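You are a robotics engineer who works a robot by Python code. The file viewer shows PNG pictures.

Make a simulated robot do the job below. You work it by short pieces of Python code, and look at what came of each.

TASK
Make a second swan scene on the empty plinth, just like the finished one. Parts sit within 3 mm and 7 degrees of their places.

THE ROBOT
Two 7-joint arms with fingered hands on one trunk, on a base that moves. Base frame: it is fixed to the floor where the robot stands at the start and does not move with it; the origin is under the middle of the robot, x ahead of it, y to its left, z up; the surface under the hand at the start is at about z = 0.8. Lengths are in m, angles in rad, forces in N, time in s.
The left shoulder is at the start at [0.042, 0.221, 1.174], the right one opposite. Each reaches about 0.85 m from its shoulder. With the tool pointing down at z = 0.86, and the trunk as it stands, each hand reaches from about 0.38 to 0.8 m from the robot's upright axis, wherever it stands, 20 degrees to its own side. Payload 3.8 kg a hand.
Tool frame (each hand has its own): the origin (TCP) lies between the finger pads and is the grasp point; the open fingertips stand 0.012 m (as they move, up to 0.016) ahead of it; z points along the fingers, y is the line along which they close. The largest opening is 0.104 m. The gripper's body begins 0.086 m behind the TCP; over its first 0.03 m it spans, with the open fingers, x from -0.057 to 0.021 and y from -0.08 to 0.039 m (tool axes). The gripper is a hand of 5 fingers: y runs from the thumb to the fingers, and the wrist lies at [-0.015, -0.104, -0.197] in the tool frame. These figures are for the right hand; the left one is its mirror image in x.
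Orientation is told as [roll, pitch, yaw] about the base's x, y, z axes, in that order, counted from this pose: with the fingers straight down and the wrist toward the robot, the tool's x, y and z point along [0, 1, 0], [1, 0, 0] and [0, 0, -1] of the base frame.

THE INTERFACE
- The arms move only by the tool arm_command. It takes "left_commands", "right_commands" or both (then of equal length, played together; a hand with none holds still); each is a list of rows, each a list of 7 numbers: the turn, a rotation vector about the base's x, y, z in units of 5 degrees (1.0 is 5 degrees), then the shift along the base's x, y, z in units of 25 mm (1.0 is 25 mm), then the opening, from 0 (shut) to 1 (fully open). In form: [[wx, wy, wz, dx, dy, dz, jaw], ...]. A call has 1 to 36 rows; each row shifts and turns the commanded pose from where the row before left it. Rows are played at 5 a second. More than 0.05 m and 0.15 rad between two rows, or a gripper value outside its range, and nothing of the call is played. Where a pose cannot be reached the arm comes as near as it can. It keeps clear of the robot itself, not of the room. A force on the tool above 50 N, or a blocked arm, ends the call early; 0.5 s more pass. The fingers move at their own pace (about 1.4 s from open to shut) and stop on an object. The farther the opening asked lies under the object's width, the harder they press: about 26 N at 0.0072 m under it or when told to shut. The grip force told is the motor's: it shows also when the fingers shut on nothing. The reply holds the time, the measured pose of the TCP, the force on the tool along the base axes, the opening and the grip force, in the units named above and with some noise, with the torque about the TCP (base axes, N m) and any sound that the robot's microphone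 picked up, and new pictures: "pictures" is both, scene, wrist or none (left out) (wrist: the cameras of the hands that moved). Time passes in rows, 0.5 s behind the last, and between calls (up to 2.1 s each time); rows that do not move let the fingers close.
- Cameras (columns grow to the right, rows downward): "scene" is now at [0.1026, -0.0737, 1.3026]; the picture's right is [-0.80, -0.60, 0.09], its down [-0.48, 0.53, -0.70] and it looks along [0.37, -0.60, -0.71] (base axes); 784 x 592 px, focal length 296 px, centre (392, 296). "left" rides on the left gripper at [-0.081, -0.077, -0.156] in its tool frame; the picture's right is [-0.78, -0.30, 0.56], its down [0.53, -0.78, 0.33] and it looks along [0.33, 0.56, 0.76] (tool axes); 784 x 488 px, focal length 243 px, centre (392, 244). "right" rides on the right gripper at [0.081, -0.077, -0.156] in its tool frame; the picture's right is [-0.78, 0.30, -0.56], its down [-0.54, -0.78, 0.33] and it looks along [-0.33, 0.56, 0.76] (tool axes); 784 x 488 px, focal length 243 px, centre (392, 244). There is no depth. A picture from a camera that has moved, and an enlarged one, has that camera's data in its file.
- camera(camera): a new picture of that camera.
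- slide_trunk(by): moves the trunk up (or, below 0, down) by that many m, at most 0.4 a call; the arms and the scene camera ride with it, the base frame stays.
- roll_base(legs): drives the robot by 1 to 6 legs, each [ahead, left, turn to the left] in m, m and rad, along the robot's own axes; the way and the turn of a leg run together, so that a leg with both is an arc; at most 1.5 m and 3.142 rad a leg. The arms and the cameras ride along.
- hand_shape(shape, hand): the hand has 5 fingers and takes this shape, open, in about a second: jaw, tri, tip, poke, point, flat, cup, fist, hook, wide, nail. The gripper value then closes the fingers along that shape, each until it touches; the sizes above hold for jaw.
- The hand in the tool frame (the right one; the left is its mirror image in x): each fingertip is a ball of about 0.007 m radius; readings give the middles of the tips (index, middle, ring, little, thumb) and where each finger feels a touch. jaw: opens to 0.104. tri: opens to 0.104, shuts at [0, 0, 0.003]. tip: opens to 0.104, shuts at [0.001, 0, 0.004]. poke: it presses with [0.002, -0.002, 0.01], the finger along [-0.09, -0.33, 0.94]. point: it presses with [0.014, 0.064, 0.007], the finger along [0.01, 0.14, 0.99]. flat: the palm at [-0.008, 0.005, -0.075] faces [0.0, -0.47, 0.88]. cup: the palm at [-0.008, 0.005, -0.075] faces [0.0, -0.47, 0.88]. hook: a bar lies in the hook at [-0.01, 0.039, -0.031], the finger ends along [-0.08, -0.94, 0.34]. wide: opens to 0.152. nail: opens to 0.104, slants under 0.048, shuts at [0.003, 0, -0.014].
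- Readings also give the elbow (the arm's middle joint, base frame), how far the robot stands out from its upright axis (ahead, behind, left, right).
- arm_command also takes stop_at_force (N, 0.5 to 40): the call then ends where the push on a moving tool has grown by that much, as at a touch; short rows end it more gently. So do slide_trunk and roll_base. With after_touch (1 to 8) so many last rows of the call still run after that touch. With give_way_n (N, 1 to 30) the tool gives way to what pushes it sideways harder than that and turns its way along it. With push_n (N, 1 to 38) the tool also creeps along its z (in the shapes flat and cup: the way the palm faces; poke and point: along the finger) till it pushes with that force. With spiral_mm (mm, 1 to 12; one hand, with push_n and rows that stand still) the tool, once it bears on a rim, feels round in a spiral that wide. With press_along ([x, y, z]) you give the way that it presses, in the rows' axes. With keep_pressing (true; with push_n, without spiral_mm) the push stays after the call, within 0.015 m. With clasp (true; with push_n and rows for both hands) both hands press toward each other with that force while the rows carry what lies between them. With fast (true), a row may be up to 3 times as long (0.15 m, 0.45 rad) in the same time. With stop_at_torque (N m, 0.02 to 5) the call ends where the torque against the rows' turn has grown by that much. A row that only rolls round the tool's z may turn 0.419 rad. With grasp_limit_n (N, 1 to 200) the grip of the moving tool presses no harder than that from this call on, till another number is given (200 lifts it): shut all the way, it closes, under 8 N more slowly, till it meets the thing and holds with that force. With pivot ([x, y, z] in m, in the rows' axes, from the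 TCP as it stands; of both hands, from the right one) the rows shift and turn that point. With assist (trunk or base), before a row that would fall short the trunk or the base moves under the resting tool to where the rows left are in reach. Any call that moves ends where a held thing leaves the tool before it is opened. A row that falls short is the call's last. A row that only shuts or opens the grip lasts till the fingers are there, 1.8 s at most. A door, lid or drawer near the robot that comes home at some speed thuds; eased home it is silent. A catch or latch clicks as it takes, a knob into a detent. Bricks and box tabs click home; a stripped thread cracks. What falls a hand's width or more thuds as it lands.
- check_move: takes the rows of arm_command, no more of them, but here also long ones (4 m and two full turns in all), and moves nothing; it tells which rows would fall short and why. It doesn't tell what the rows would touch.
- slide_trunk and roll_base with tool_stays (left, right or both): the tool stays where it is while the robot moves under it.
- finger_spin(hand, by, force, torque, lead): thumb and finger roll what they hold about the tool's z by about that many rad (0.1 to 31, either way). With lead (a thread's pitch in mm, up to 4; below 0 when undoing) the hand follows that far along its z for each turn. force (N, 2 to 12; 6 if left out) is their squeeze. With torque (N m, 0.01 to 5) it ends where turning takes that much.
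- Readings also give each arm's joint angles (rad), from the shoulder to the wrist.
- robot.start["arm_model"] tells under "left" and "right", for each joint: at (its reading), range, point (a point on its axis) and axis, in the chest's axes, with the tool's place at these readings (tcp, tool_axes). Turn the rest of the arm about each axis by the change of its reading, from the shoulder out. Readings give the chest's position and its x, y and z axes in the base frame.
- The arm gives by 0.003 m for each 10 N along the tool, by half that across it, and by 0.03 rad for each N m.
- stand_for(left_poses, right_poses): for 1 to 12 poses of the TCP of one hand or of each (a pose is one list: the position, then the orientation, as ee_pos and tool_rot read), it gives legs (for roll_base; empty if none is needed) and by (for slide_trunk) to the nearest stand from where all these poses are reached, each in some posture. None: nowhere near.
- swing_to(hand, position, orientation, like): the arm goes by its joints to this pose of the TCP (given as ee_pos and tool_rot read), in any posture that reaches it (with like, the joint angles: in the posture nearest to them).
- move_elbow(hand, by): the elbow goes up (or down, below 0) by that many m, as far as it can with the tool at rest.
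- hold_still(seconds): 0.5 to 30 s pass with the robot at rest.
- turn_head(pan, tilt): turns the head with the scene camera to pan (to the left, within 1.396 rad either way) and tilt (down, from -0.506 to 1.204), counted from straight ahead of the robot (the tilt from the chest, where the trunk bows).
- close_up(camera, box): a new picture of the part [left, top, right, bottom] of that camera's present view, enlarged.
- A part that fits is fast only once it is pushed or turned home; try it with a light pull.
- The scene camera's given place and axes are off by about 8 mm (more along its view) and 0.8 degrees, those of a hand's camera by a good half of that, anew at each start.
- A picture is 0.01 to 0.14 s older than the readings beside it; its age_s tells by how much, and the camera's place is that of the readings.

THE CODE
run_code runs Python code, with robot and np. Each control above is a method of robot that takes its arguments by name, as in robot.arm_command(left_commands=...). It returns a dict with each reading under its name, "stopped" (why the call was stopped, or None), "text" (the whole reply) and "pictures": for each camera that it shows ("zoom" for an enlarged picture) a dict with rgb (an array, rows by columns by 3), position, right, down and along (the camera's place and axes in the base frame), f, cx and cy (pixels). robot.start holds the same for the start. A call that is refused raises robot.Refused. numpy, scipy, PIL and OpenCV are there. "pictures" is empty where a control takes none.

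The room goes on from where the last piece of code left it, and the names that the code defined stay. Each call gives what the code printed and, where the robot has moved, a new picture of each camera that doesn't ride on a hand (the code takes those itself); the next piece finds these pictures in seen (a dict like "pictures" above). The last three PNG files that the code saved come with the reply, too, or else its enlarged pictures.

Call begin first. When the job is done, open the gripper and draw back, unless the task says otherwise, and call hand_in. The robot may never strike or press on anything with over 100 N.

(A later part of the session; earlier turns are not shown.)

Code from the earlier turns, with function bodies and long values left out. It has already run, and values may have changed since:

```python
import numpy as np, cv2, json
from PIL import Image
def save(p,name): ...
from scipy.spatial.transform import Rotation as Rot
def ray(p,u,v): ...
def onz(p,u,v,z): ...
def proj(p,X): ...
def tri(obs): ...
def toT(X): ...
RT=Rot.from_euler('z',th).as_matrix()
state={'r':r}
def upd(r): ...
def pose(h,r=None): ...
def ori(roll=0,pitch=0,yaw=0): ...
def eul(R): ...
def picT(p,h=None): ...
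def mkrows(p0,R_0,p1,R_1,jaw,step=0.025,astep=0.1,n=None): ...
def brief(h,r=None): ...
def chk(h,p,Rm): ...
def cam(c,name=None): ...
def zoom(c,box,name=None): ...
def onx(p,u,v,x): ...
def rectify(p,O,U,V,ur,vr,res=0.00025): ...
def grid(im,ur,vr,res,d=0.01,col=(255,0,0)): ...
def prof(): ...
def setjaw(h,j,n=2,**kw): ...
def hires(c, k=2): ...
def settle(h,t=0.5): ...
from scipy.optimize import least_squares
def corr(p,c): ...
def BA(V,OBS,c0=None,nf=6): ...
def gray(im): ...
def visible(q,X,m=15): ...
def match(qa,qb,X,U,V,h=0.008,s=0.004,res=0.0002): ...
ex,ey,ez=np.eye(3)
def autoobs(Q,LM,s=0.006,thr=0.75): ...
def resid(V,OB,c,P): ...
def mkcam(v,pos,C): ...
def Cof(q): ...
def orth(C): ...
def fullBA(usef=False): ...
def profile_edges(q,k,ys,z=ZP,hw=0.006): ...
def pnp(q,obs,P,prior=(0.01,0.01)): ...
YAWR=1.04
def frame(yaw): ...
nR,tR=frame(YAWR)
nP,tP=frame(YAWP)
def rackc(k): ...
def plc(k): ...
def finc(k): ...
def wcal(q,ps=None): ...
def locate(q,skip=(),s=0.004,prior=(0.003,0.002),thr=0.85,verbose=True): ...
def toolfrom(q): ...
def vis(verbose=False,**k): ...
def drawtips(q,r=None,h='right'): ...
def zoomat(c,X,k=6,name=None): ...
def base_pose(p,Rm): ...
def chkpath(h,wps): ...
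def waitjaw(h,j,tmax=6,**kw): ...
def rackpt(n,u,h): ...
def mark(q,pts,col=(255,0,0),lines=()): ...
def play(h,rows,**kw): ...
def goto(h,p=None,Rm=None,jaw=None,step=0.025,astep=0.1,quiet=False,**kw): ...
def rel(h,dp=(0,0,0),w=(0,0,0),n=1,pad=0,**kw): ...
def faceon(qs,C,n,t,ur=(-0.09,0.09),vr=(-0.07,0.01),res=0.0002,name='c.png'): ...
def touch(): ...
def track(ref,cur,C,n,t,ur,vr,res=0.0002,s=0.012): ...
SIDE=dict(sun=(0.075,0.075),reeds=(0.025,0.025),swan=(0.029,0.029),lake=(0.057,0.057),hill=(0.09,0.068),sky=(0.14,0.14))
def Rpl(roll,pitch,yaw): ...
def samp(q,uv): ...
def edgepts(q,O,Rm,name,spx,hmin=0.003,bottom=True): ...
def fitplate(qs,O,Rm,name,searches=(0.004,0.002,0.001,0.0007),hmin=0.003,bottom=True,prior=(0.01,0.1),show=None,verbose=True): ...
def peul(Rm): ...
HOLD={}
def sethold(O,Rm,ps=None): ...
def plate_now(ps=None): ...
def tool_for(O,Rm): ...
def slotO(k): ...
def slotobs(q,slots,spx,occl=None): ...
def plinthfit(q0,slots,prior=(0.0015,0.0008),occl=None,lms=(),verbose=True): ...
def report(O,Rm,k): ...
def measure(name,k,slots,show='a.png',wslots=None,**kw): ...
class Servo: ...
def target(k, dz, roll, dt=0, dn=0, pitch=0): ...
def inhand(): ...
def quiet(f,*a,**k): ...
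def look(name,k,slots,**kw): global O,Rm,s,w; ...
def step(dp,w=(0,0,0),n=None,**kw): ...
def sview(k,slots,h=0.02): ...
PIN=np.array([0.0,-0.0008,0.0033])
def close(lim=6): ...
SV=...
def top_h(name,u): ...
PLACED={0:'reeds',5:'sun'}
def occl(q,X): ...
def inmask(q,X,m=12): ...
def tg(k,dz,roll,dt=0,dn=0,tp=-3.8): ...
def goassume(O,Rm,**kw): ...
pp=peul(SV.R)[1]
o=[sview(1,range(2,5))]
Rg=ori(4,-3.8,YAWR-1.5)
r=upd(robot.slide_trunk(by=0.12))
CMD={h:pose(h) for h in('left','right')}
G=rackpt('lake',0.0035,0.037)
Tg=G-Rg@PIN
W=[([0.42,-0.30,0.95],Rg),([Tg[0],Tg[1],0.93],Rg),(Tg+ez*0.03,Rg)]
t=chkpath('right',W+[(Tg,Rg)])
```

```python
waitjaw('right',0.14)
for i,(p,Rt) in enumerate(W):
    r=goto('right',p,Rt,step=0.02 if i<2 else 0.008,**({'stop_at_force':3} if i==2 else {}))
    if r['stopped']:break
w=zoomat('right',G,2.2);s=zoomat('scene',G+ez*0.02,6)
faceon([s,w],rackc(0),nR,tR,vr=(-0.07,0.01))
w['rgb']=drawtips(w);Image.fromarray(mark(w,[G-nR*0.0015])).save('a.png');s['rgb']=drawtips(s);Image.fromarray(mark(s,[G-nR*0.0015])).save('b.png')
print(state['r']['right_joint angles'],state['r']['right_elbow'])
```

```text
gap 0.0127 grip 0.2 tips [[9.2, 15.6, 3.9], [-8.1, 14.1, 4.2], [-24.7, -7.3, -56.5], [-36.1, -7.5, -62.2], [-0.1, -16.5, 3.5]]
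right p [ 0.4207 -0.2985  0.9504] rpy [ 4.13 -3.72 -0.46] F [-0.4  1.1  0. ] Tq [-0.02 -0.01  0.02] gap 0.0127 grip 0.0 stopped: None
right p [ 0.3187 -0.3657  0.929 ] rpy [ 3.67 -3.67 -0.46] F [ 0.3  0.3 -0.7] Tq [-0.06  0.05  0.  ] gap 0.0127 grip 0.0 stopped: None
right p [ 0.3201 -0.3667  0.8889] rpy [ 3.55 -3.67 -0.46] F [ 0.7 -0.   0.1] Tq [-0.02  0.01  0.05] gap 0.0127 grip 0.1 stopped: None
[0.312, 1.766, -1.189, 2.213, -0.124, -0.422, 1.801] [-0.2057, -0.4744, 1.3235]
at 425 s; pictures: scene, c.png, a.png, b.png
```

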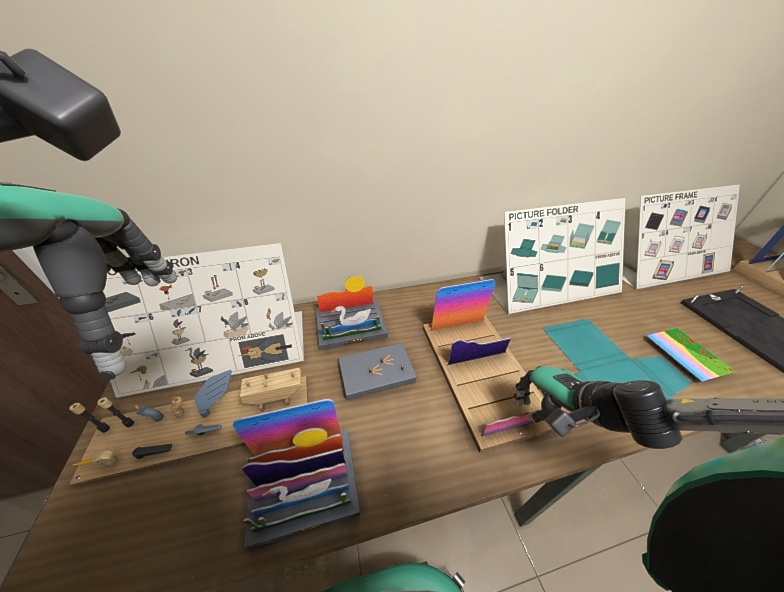

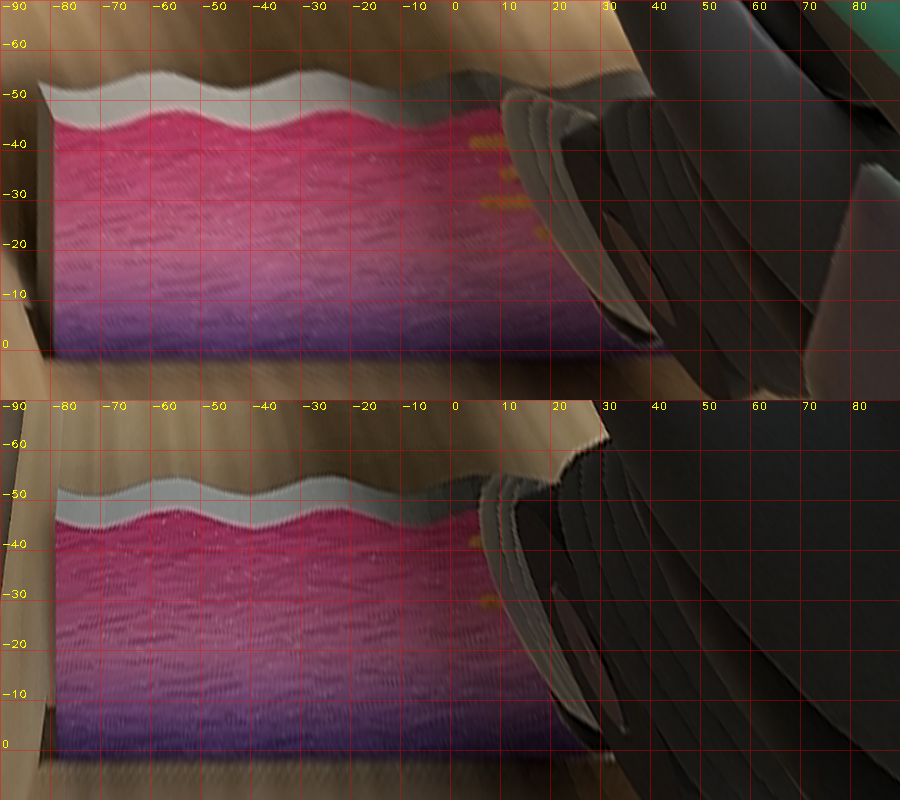

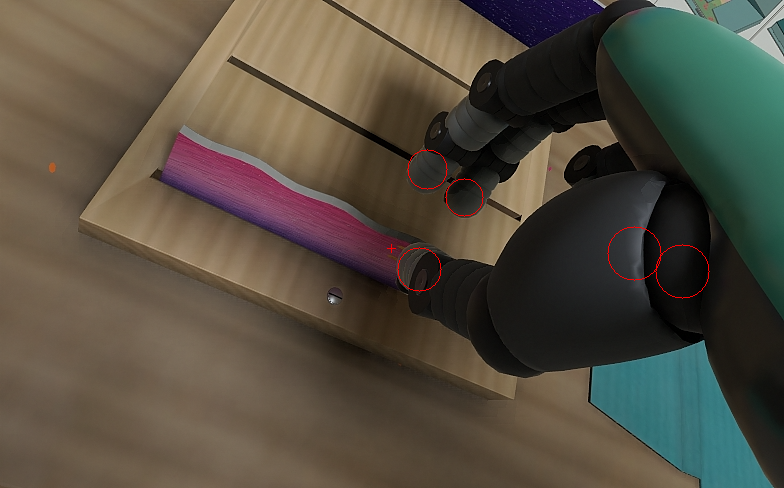

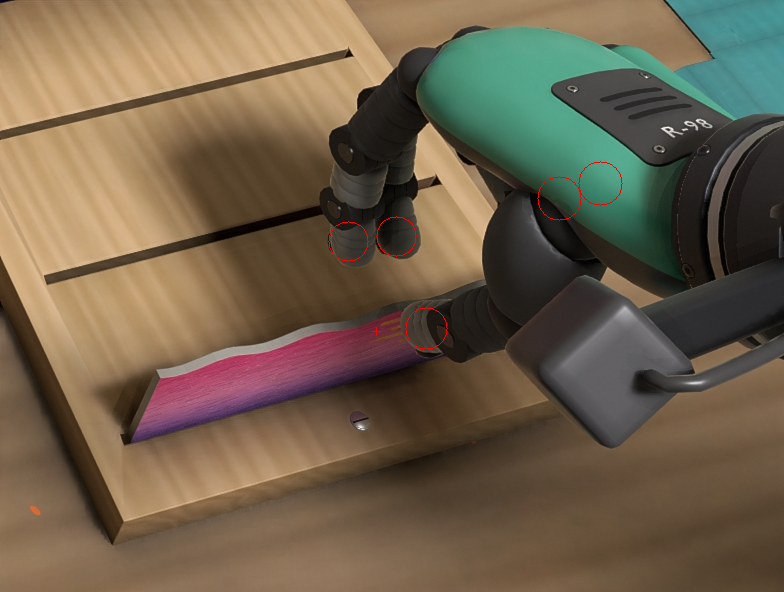

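```python
PIN=np.array([0.0,-0.0013,0.0033])
G=rackpt('lake',0.0045,0.0375);Tg=G-Rg@PIN
goto('right',Tg,Rg,step=0.005,stop_at_force=3);touch()
close(6)
o=[zoomat('right',G,2.2)]
rel('right',(0,0,0.005),n=6,pad=3);brief('right');touch()
o.append(zoomat('right',G,2.2,'a.png'));o.append(zoomat('scene',G,6))
faceon(o,rackc(0),nR,tR,vr=(-0.065,0.01));
```

```text
right p [ 0.3194 -0.3679  0.861 ] rpy [ 3.55 -3.67 -0.46] F [-0.6 -0.4 -0.5] Tq [0.04 0.02 0.02] gap 0.0127 grip 0.1 stopped: None
    ['right_fingertips: [[0.0092, 0.0156, 0.0039], [-0.0081, 0.0141, 0.0042], [-0.0247, -0.0073, -0.0565], [-0.0361, -0.0075, -0.0622], [-0.0001, -0.0165, 0.0035]]']
right p [ 0.3193 -0.3679  0.8613] rpy [ 3.55 -3.67 -0.46] F [ 0.6  0.3 -0.3] Tq [ 0.03  0.04 -0.02] gap 0.0002 grip 6.5 stopped: None
    ['right_mean force: [-0.12, 0.09, 0.03]', 'right_fingertips: [[0.0087, 0.0071, 0.0042], [-0.0088, 0.0075, 0.0039], [-0.0252, -0.0054, -0.0651], [-0.0367, -0.0065, -0.0695], [0.0002, -0.0072, 0.0036]]', 'right_touch: [[0.0088, 0.0021, 0.0034], [-0.0081, 0.0024, 0.0029], -, -, [-0.0001, -0.0017, 0.0044]]']
right p [ 0.3211 -0.3693  0.8651] rpy [ 3.55 -3.67 -0.46] F [-0.2 -1.1  0.2] Tq [-0.01  0.    0.  ] gap 0.0002 grip 6.0 stopped: None
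    ['right_mean force: [0.02, 0.04, 0.18]', 'right_fingertips: [[0.0087, 0.0071, 0.0042], [-0.0088, 0.0075, 0.0039], [-0.0252, -0.0054, -0.0651], [-0.0367, -0.0065, -0.0695], [0.0002, -0.0072, 0.0036]]', 'right_touch: [[0.009, 0.0017, 0.0027], [-0.0091, 0.0021, 0.0026], -, -, [0.0006, -0.0014, 0.0038]]']
at 433 s; pictures: scene, a.png, c.png
```

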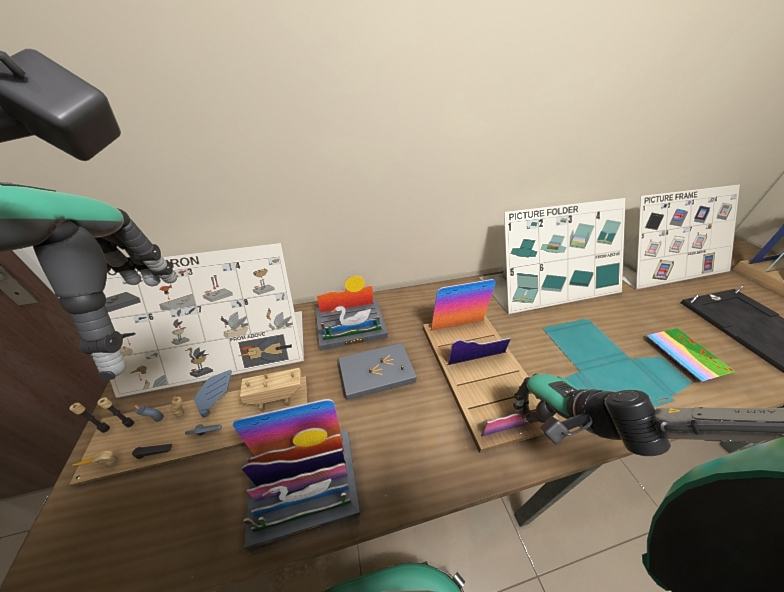

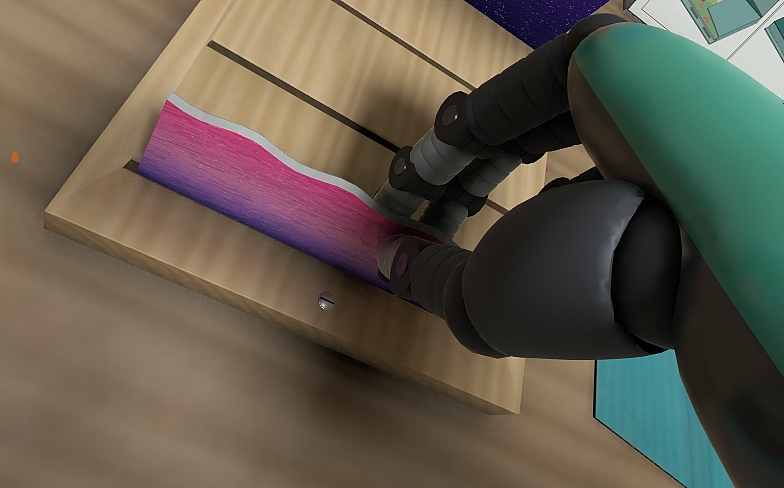

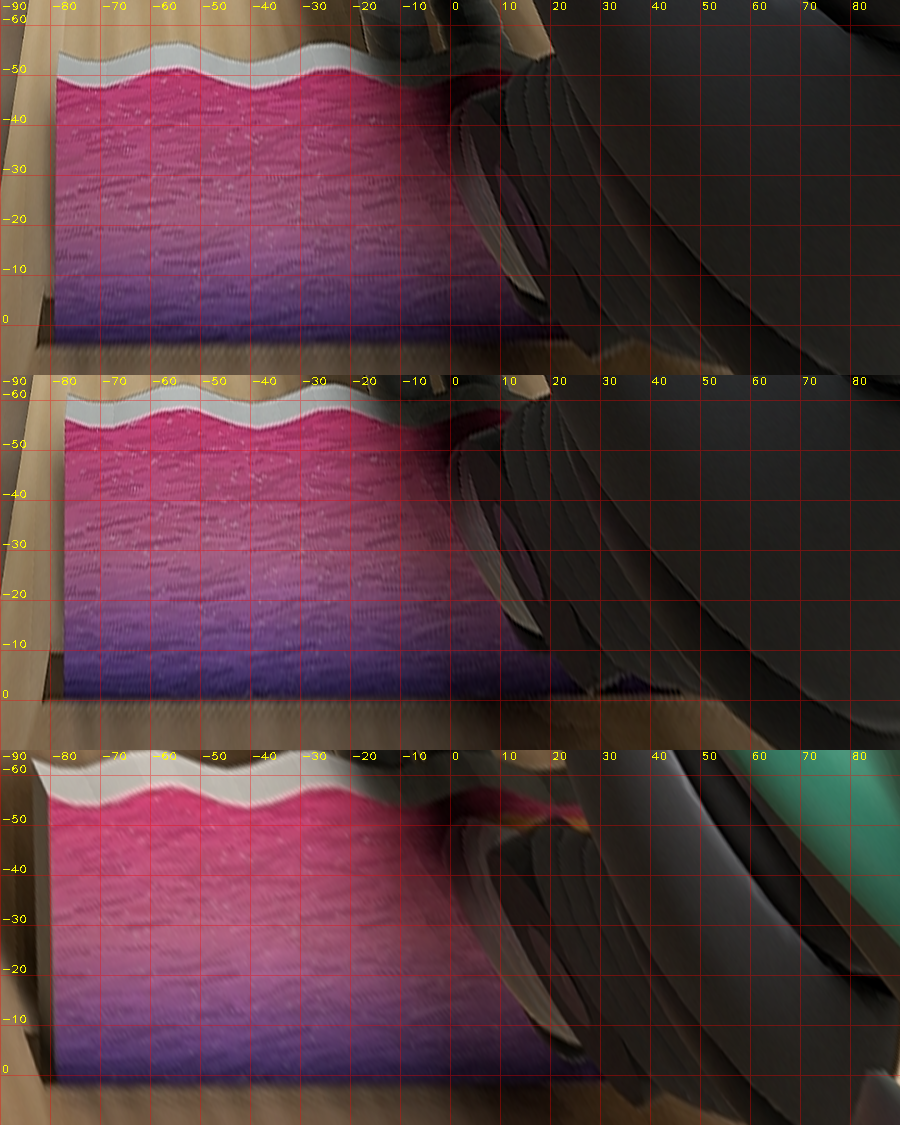

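```python
rel('right',(-0.0013,0,0.005),n=6,pad=1);rel('right',(0,0,0.022),n=14,pad=3);brief('right');touch()
O=rackc(0)-nR*0.0015+ez*0.015-tR*0.001;Rm=Rpl(0,0,YAWR)
s=zoomat('scene',O+ez*0.02,6);w=zoomat('right',O+ez*0.025,2.2)
O,Rm=fitplate([w,s],O,Rm,'lake',show='a.png',searches=(0.007,0.004,0.002,0.001,0.0007));print(O,peul(Rm));sethold(O,Rm);print(inhand())
```

```text
right p [ 0.3189 -0.3682  0.8914] rpy [ 3.55 -3.67 -0.46] F [ 0.  -0.3  0.2] Tq [ 0.01 -0.    0.01] gap 0.0002 grip 6.0 stopped: None
    ['right_mean force: [-0.08, 0.08, 0.03]', 'right_fingertips: [[0.0087, 0.0071, 0.0042], [-0.0088, 0.0075, 0.0039], [-0.0252, -0.0054, -0.0651], [-0.0367, -0.0065, -0.0695], [0.0002, -0.0072, 0.0036]]', 'right_touch: [[0.0087, 0.0016, 0.0039], [-0.009, 0.0019, 0.0029], -, -, [0.0001, -0.0013, 0.0039]]']
fit [('rL', 14, -0.01, 0.02), ('rB', 18, -1.2, 1.2), ('sL', 14, 0.0, 0.01), ('sR', 5, -0.05, 0.42), ('sB', 31, 0.02, 0.04)]
[ 0.3183 -0.3635  0.8345] [ 0.0442  0.1933 -0.0908]
(array([ 1.09, -4.31, 56.94]), array([-3.49,  3.88,  0.13]))
at 438 s; pictures: scene, a.png
```

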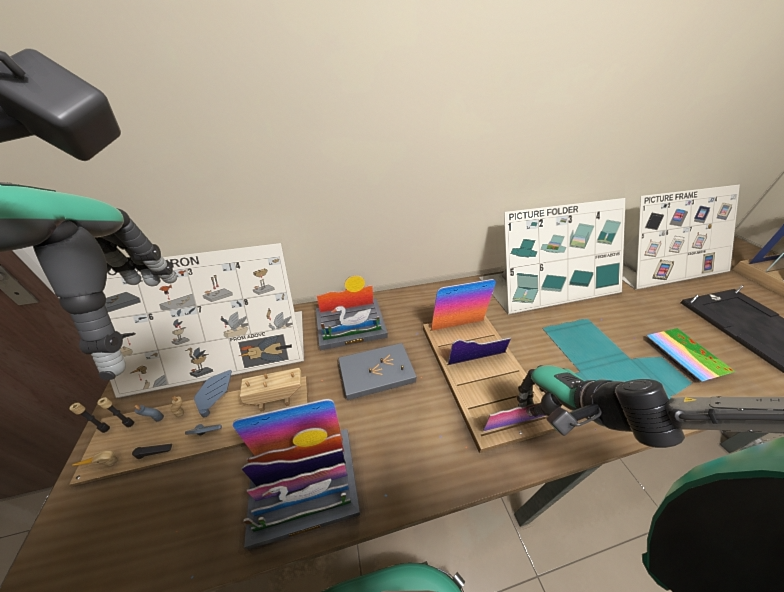

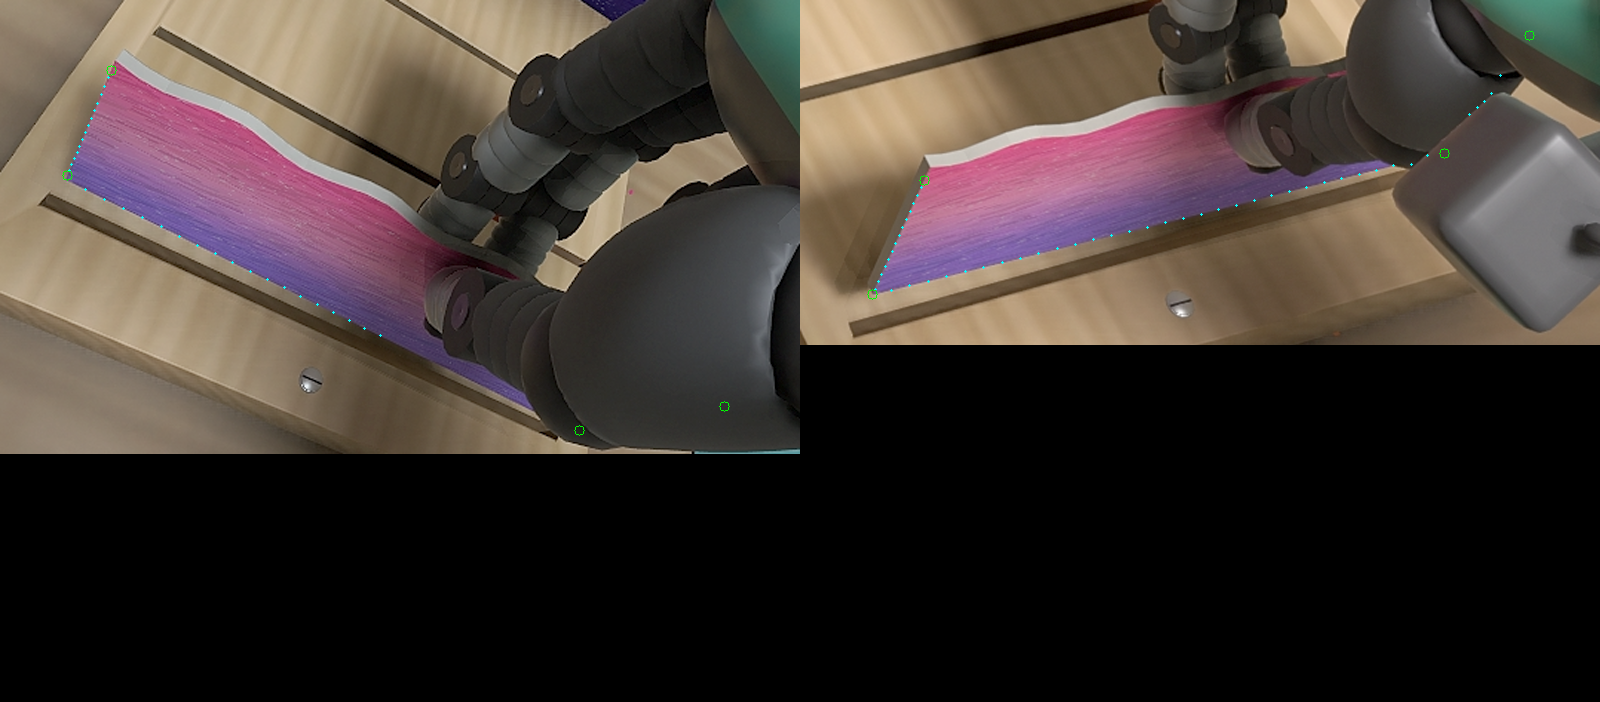

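```python
p,Rt=CMD['right']
W=[([0.33,-0.365,0.94],Rt),([0.41,-0.30,0.98],Rt),([0.47,-0.18,1.06],Rt),([0.48,-0.17,1.13],Rt)]
t=chkpath('right',W);print(t)
if t.startswith('every'):
    for i,(p,Rt) in enumerate(W):
        r=goto('right',p,Rt,step=0.012)
        if r['stopped']:break
    r=upd(robot.slide_trunk(by=-0.12));print(r['stopped'],r['chest position'],r['trunk travel left (down, up)']);CMD={h:pose(h) for h in('left','right')};brief('right');brief('left');touch()
    pH,RH=tool_for(*target(2,0.10,-3.5,-0.003));print(pH,eul(RH))
    W=[([0.58,pH[1],pH[2]],RH),(pH,RH)]
    print(chkpath('right',W+[(pH-ez*0.11,RH)]))
```

```text
every row is in reach
right p [ 0.3298 -0.3629  0.9408] rpy [ 3.55 -3.67 -0.46] F [-0.5  0.4  0.1] Tq [0.   0.   0.03] gap 0.0002 grip 5.9 stopped: None
right p [ 0.4101 -0.2999  0.9798] rpy [ 3.61 -3.72 -0.52] F [ 0.9 -0.   1. ] Tq [-0.01  0.02  0.  ] gap 0.0002 grip 6.0 stopped: None
right p [ 0.468  -0.179   1.0605] rpy [ 3.61 -3.72 -0.52] F [-0.8  0.1 -0.3] Tq [0.01 0.03 0.02] gap 0.0002 grip 5.6 stopped: None
right p [ 0.4796 -0.173   1.1297] rpy [ 3.72 -3.72 -0.46] F [-0.1 -0.  -0.6] Tq [0. 0. 0.] gap 0.0002 grip 6.4 stopped: None
None [0.0033, -0.0019, 1.1742] [-0.245, 0.212]
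right p [ 0.4813 -0.1704  1.012 ] rpy [ 3.72 -3.67 -0.57] F [-0.4 -0.5 -1.2] Tq [ 0.01  0.02 -0.03] gap 0.0002 grip 6.1 stopped: None
left p [0.3411 0.142  1.1226] rpy [-0.11 -0.11  0.23] F [-0.4 -0.2 -0.3] Tq [ 0.    0.02 -0.02] gap 0.1036 grip 0.1 stopped: None
    ['right_fingertips: [[0.0087, 0.0071, 0.0042], [-0.0088, 0.0075, 0.0039], [-0.0247, -0.0039, -0.0669], [-0.0367, -0.0065, -0.0695], [0.0002, -0.0072, 0.0036]]', 'right_touch: [[0.0091, 0.0021, 0.0038], [-0.0087, 0.0019, 0.0024], -, -, [0.0, -0.0015, 0.003]]']
[ 0.6927 -0.0666  0.9833] [ 0.0014 -3.8756  0.972 ]
every row is in reach
at 449 s; pictures: scene
```

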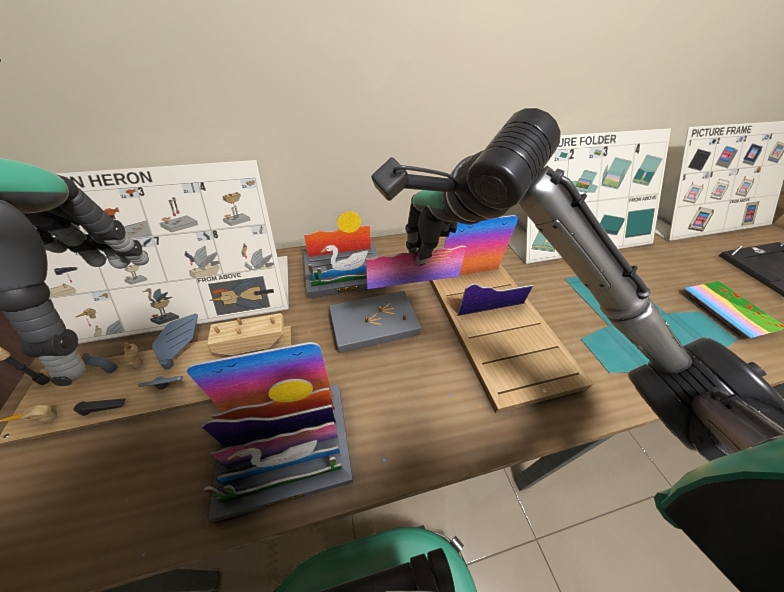

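```python
print('elbow',RT.T@np.array(state['r']['right_elbow']),state['r']['right_joint angles'])
if state['r']['right_elbow'][2]<1.15:
    r=upd(robot.move_elbow(hand='right',by=0.08));print('elbow',RT.T@np.array(r['right_elbow']),r['stopped']);CMD['right']=pose('right')
W=[([0.58,pH[1],1.005],RH),(pH+ez*0.017,RH),(pH-ez*0.06,RH)]
t=chkpath('right',W);print(t)
if t.startswith('every'):
    for i,(p,Rt) in enumerate(W):
        r=goto('right',p,Rt,step=0.012 if i<2 else 0.006,**({'stop_at_force':3} if i==2 else {}))
        if r['stopped']:break
    touch();print('elbow',RT.T@np.array(r['right_elbow']))
    SV=Servo();look('lake',2,range(2,5),searches=(0.006,0.004,0.002,0.001,0.0007));print(inhand())
```

```text
elbow [ 0.2036 -0.4036  1.0021] [0.754, 0.721, -0.428, 2.255, 0.653, -1.751, 0.794]
elbow [ 0.1967 -0.4511  1.0777] None
every row is in reach
right p [ 0.5806 -0.0668  1.0052] rpy [-0.   -4.01  0.86] F [-0.1  0.4  0.2] Tq [ 0.01 -0.03  0.01] gap 0.0002 grip 6.1 stopped: None
right p [ 0.6925 -0.066   0.9999] rpy [ 0.06 -4.18  0.8 ] F [-0.6  0.3 -0.6] Tq [-0.02  0.02  0.01] gap 0.0002 grip 5.8 stopped: None
right p [ 0.6926 -0.0663  0.9231] rpy [-0.06 -4.18  0.8 ] F [ 0.4 -0.1 -0.4] Tq [0.01 0.02 0.01] gap 0.0002 grip 5.7 stopped: None
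    ['right_fingertips: [[0.0085, 0.0057, 0.0045], [-0.0088, 0.0075, 0.0039], [-0.0247, -0.0039, -0.0669], [-0.0367, -0.0065, -0.0695], [0.0002, -0.0072, 0.0036]]', 'right_touch: [[0.0091, 0.0012, 0.0029], [-0.0097, 0.0008, 0.0033], -, -, [0.0002, -0.0023, 0.0029]]']
elbow [ 0.314  -0.2769  1.0663]
   fit [('rL', 14, -0.02, 0.02), ('rB', 13, 0.02, 0.05), ('sL', 14, 0.01, 0.03), ('sR', 14, 0.03, 0.15), ('sB', 8, -0.22, 0.24)]
 foot L (dn,dt,dz) [-0.53 -3.25 40.6 ]  R [ 1.04 -3.02 49.01]  rpy [-3.02 -2.68  0.7 ]
(array([ 1.17, -4.74, 57.12]), array([-2.87,  1.52,  1.01]))
at 460 s; pictures: scene, a.png
```

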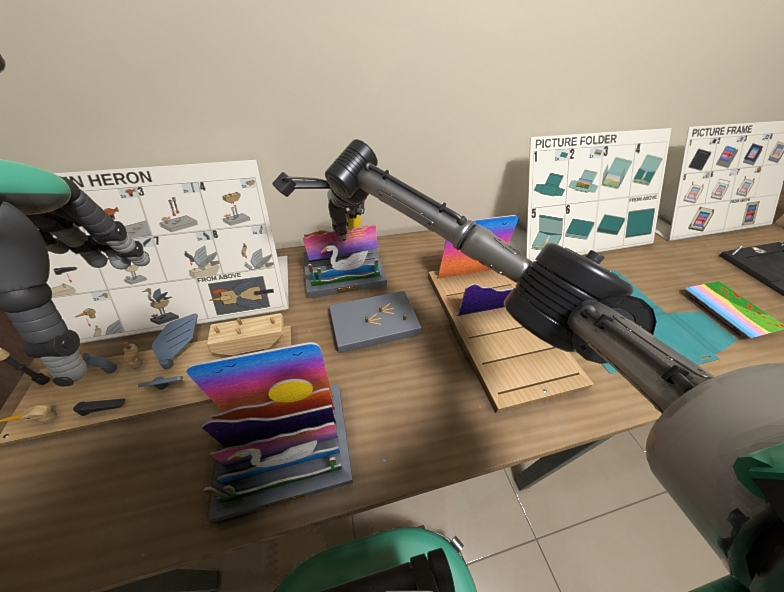

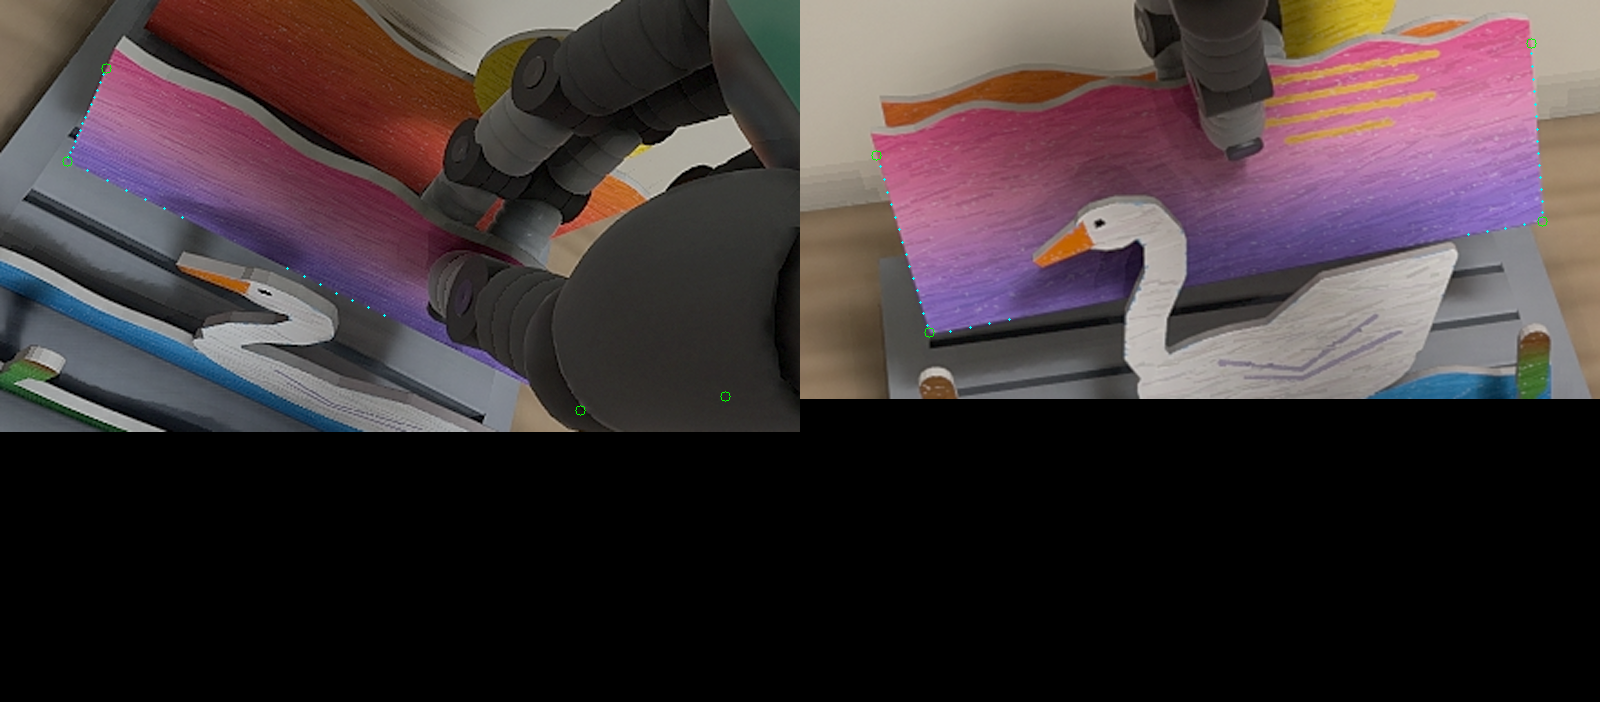

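```python
POLY={'swan':np.array([(-81,-20),(-81,22),(-30,23),(-30,47),(-23,74),(-49,72),(-50,77),(-37,89),(-20,91),(-11,77),(-18,47),(7,47),(21,60),(56,63),(44,22),(81,22),(81,-20)],np.float32)}
def occl(q,X):
    o=q['position'];d=np.array(X)-o
    for k,name in PLACED.items():
        for off in (-0.002,0.002):
            t=((plc(k)+nP*off-o)@nP)/(d@nP)
            if 0<t<1:
                Y=o+d*t-plc(k);u=-Y@tP
                if name in POLY:
                    if cv2.pointPolygonTest(POLY[name],(float(u*1000),float(Y[2]*1000)),True)>-2.5:return True
                elif Y[2]<top_h(name,u)+0.002:return True
    return False
ANCH={}
def setanchor(): ANCH['P']=HOLD['R'].T@(np.array([0,-0.001,0.0035])-HOLD['O']);print('anchor',ANCH['P']*1000)
def fitplate(qs,O,Rm,name,searches=(0.004,0.002,0.001,0.0007),hmin=0.003,bottom=True,prior=(0.01,0.1),show=None,verbose=True):
    O0,R_0=np.array(O),Rm;x=np.zeros(6);pt,Rt=toolfrom(qs[0])
    def P(x):return O0+x[3:],Rot.from_rotvec(x[:3]).as_matrix()@R_0
    for sm in searches:
        O,Rm=P(x)
        sc=[q['f']/((O-q['position'])@q['along']) for q in qs]
        pts=[edgepts(q,O,Rm,name,max(2,sm*k),hmin,bottom) for q,k in zip(qs,sc)]
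        def res(x,tags=False):
            O,Rm=P(x);n,t,up=Rm.T;out=[]
            for q,pp,k in zip(qs,pts,sc):
                for tag,(A,B) in dict(L=(O+t*0.08,O+t*0.08+up*0.05),R=(O-t*0.08,O-t*0.08+up*0.05),B=(O-t*0.08,O+t*0.08)).items():
                    uv=np.array([p for tg_,p in pp if tg_==tag])
                    if not len(uv):continue
                    a,b=proj(q,A),proj(q,B);d=(b-a)/np.linalg.norm(b-a)
                    e=((uv-a)@np.array([-d[1],d[0]]))/k/0.00015
                    out.append((q['cam'][0]+tag,len(e),round(float(np.median(e))*0.15,2),round(float(np.median(np.abs(e)))*0.15,2)) if tags else e)
            if tags:return out
            if 'P' in ANCH:
                e=(Rt.T@(O+Rm@ANCH['P']-pt)-[0,-0.001,0.0035])/[0.001,0.001,0.0004]
                out+= [e]*3
            return np.concatenate(out+[x[3:]/prior[0],x[:3]/prior[1]])
        x=least_squares(res,x,loss='cauchy',f_scale=max(1,sm/0.0007),x_scale=0.001).x
    O,Rm=P(x)
    if verbose:print('fit',res(x,True))
    if show:
        ims=[]
        for q,pp in zip(qs,pts):
            n,t,up=Rm.T
            cs=np.array([proj(q,O+t*a+up*b) for a in(-.095,.095) for b in(-0.02,min(0.09,max(SIDE[name]))+0.01)])
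            H,W=q['rgb'].shape[:2];x0,y0=np.clip(cs.min(0),0,[W-50,H-50]).astype(int);x1,y1=np.clip(cs.max(0),0,[W,H]).astype(int)
            k=min(800/(x1-x0),560/(y1-y0));im=cv2.resize(np.ascontiguousarray(q['rgb'][y0:y1,x0:x1]),None,fx=k,fy=k,interpolation=cv2.INTER_CUBIC)
            im=(255*(im/255.)**0.75).astype(np.uint8)
            for tg_,p in pp:cv2.circle(im,(int((p[0]-x0)*k),int((p[1]-y0)*k)),1,(0,255,255),-1)
            for X in [O+t*.08,O-t*.08,O+t*.08+up*SIDE[name][0],O-t*.08+up*SIDE[name][1]]:
                p=proj(q,X);cv2.circle(im,(int((p[0]-x0)*k),int((p[1]-y0)*k)),5,(0,255,0),1)
            ims.append(np.pad(im,((0,562-im.shape[0]),(0,0),(0,0))))
        Image.fromarray(np.hstack(ims)).save(show)
    return O,Rm
print(quiet(measure,'lake',2,range(2,5),show=None) and '')
O,Rm,w,s=measure('lake',2,range(2,5));SV.see(w,O,Rm);print(inhand());setanchor()
SV.go(*tg(2,0.018,-3.2,-0.003,tp=-3.0),stop_at_force=3);o=look('lake',2,range(2,5));print(inhand());touch()
```

```text
loc right lines 4 ends 2 lms 0 c [ 0.14  0.41  0.03  0.56 -0.15  0.26] med mm 0.007
 loc scene lines 12 ends 3 lms 7 c [-0.19 -0.23 -0.59  0.26 -0.11  0.47] med mm 0.049
fit [('rL', 14, -0.07, 0.09), ('rB', 12, 0.03, 0.05), ('sL', 14, -0.01, 0.07), ('sR', 14, 0.09, 0.11), ('sB', 19, -0.01, 0.02)]
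 foot L (dn,dt,dz) [-0.38 -3.36 39.99]  R [ 1.24 -3.1  48.86]  rpy [-3.18 -2.65  0.73]
(array([ 1.07, -4.6 , 57.5 ]), array([-3.04,  1.55,  1.03]))
anchor [ 2.1157 -3.9928 53.9459]
cmd [  0.76   0.28 -21.95] [-0.05  1.2  -0.73] F [ 0.32 -0.02 -0.36] stopped None
   fit [('rL', 14, -0.04, 0.04), ('rB', 6, 0.03, 0.03), ('sL', 11, 0.06, 0.06), ('sR', 14, 0.07, 0.07), ('sB', 12, 0.01, 0.04)]
 foot L (dn,dt,dz) [ 1.05 -3.53 17.89]  R [-1.46 -3.19 28.05]  rpy [-3.64 -0.91 -0.84]
(array([ 0.58, -4.6 , 57.38]), array([-3.48,  1.62, -0.1 ]))
    ['right_mean force: [0.28, -0.16, -0.36]', 'right_fingertips: [[0.0083, 0.0073, 0.0042], [-0.0088, 0.0075, 0.0039], [-0.0247, -0.0039, -0.0669], [-0.0367, -0.0065, -0.0695], [0.0002, -0.0072, 0.0036]]', 'right_touch: [[0.0096, 0.0024, 0.0036], [-0.0084, 0.0019, 0.003], -, -, [-0.0003, -0.0012, 0.0032]]']
at 462 s; pictures: scene, a.png
```

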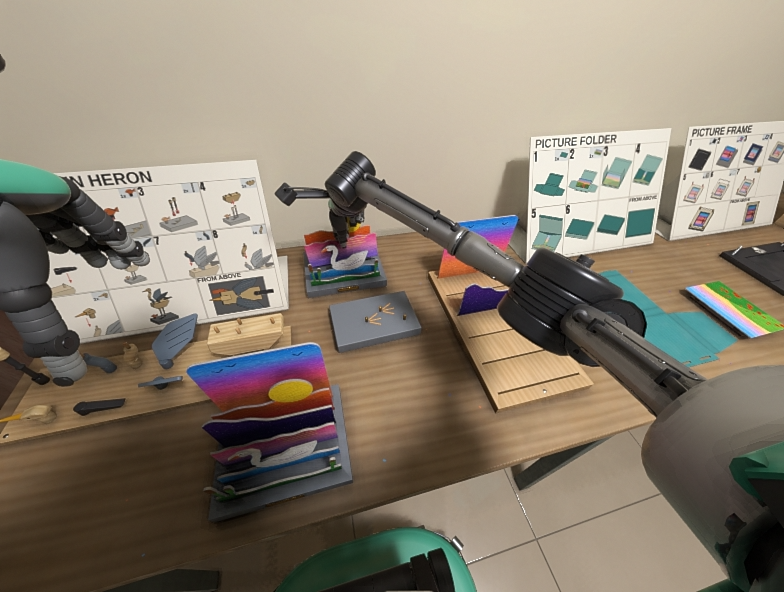

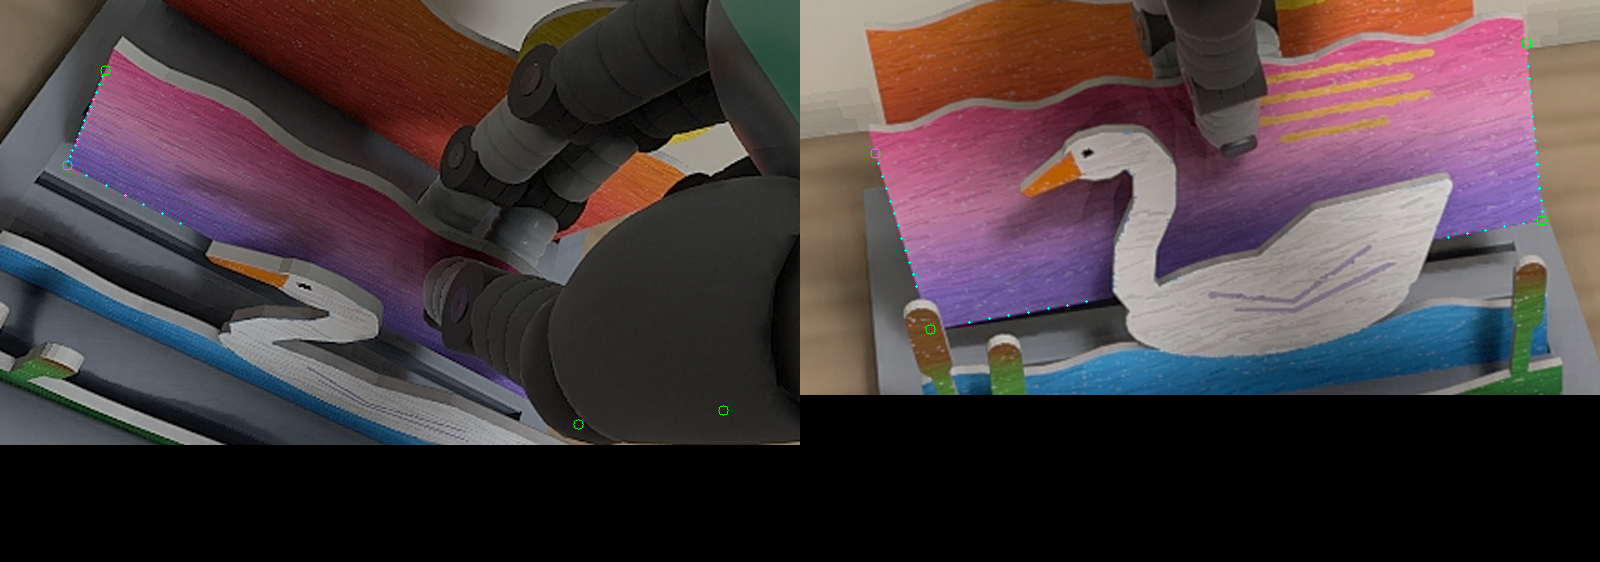

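```python
SV.go(*tg(2,0.006,-3.2,-0.003,tp=-2.5),stop_at_force=3);o=look('lake',2,range(2,5));print(inhand());touch()
SV.go(*tg(2,0.0035,-3.2,-0.003,tp=-2.5),stop_at_force=3);o=look('lake',2,range(2,5));print(inhand());touch()
```

```text
cmd [  0.43   0.07 -12.26] [0.44 0.03 0.85] F [0.25 0.06 0.  ] stopped None
   fit [('rL', 14, -0.06, 0.06), ('rB', 7, 0.01, 0.05), ('sL', 8, 0.22, 0.22), ('sR', 13, 0.04, 0.06), ('sB', 3, 0.01, 0.03)]
 foot L (dn,dt,dz) [ 0.91 -1.56  6.41]  R [-1.16 -1.29 15.34]  rpy [-3.2  -0.7  -0.71]
(array([ 0.58, -5.46, 55.77]), array([-3.53,  1.94, -0.42]))
    ['right_mean force: [0.25, -0.05, 0.0]', 'right_fingertips: [[0.0083, 0.0073, 0.0042], [-0.0088, 0.0075, 0.0039], [-0.0247, -0.0039, -0.0669], [-0.0367, -0.0065, -0.0695], [0.0002, -0.0072, 0.0036]]', 'right_touch: [[0.009, 0.0028, 0.0038], [-0.0095, 0.0011, 0.003], -, -, [0.0005, -0.0013, 0.0034]]']
cmd [ 0.78 -0.38 -3.78] [-0.    0.14  0.71] F [ 0.06  0.16 -0.23] stopped None
   fit [('rL', 14, -0.05, 0.05), ('rB', 7, 0.02, 0.04), ('sL', 6, 0.2, 0.2), ('sR', 13, 0.0, 0.04), ('sB', 3, 0.01, 0.01)]
 foot L (dn,dt,dz) [ 0.41 -2.75  2.17]  R [ 1.28 -2.49 11.39]  rpy [-3.3  -0.49  0.34]
(array([ 0.51, -5.44, 56.16]), array([-3.62,  1.98, -0.43]))
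    ['right_mean force: [0.12, 0.12, -0.23]', 'right_fingertips: [[0.0083, 0.0073, 0.0042], [-0.0088, 0.0075, 0.0039], [-0.0247, -0.0039, -0.0669], [-0.0367, -0.0065, -0.0695], [0.0002, -0.0072, 0.0036]]', 'right_touch: [[0.009, 0.0025, 0.0043], [-0.0096, 0.0013, 0.0028], -, -, [0.0004, -0.0009, 0.0033]]']
at 465 s; pictures: scene, a.png
```

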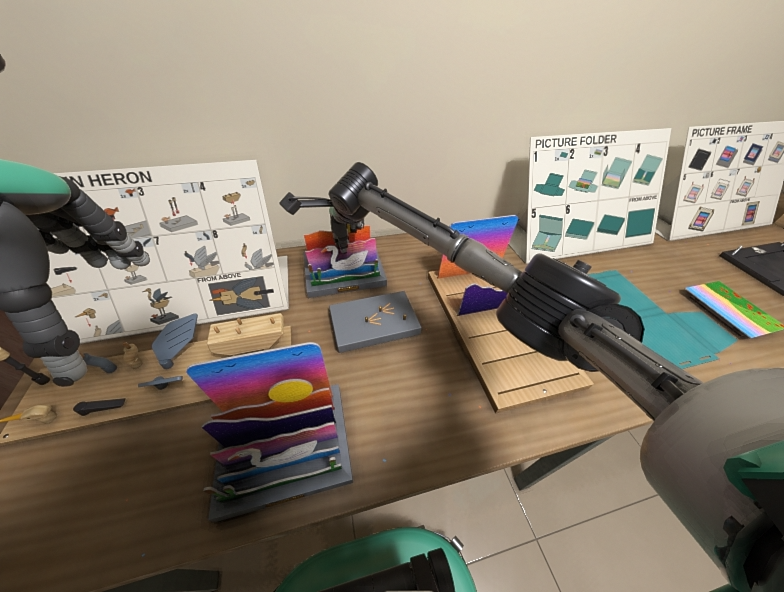

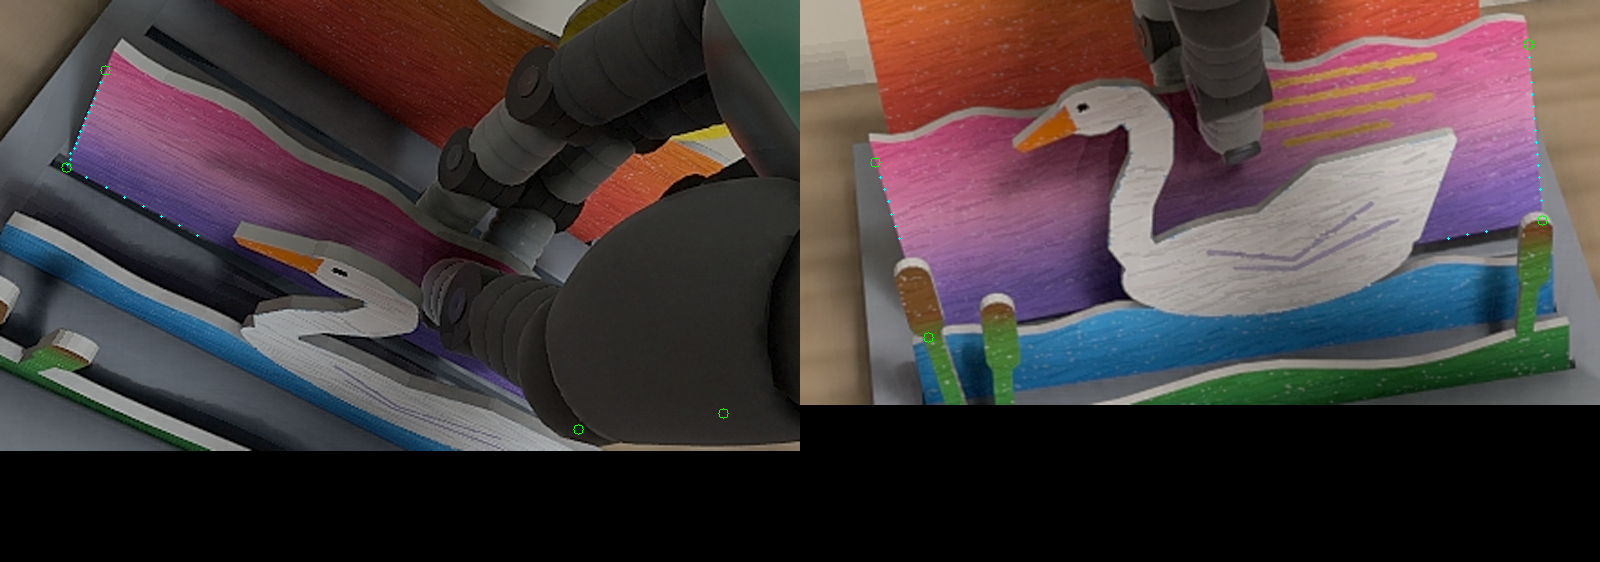

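```python
SV.go(*tg(2,-0.002,-3.3,-0.003,tp=-2.5),stop_at_force=3);o=look('lake',2,range(2,5),hmin=0.005);print(inhand());touch()
z=zoomat('right',plc(2)+tP*0.065+ez*0.005,6);z['rgb']=(255*(z['rgb']/255.)**0.6).astype(np.uint8);save(z,'b.png')
```

```text
cmd [-0.2  -0.02 -4.81] [ 0.   -0.03 -0.34] F [ 0.26  0.23 -0.18] stopped None
   fit [('rL', 14, -0.04, 0.04), ('rB', 12, 0.02, 0.09), ('sL', 5, 0.29, 0.29), ('sR', 11, 0.12, 0.18)]
 foot L (dn,dt,dz) [ 1.32 -2.3  -3.97]  R [ 0.57 -2.1   3.95]  rpy [-2.84 -2.42 -0.15]
(array([ 0.57, -5.17, 57.52]), array([-3.16,  0.11, -0.32]))
    ['right_mean force: [0.33, 0.09, -0.18]', 'right_fingertips: [[0.0083, 0.0073, 0.0042], [-0.0088, 0.0075, 0.0039], [-0.0247, -0.0039, -0.0669], [-0.0367, -0.0065, -0.0695], [0.0002, -0.0072, 0.0036]]', 'right_touch: [[0.0089, 0.0024, 0.0044], [-0.009, 0.0017, 0.0033], -, -, [0.0007, -0.0007, 0.0027]]']
at 467 s; pictures: scene, a.png, b.png
```

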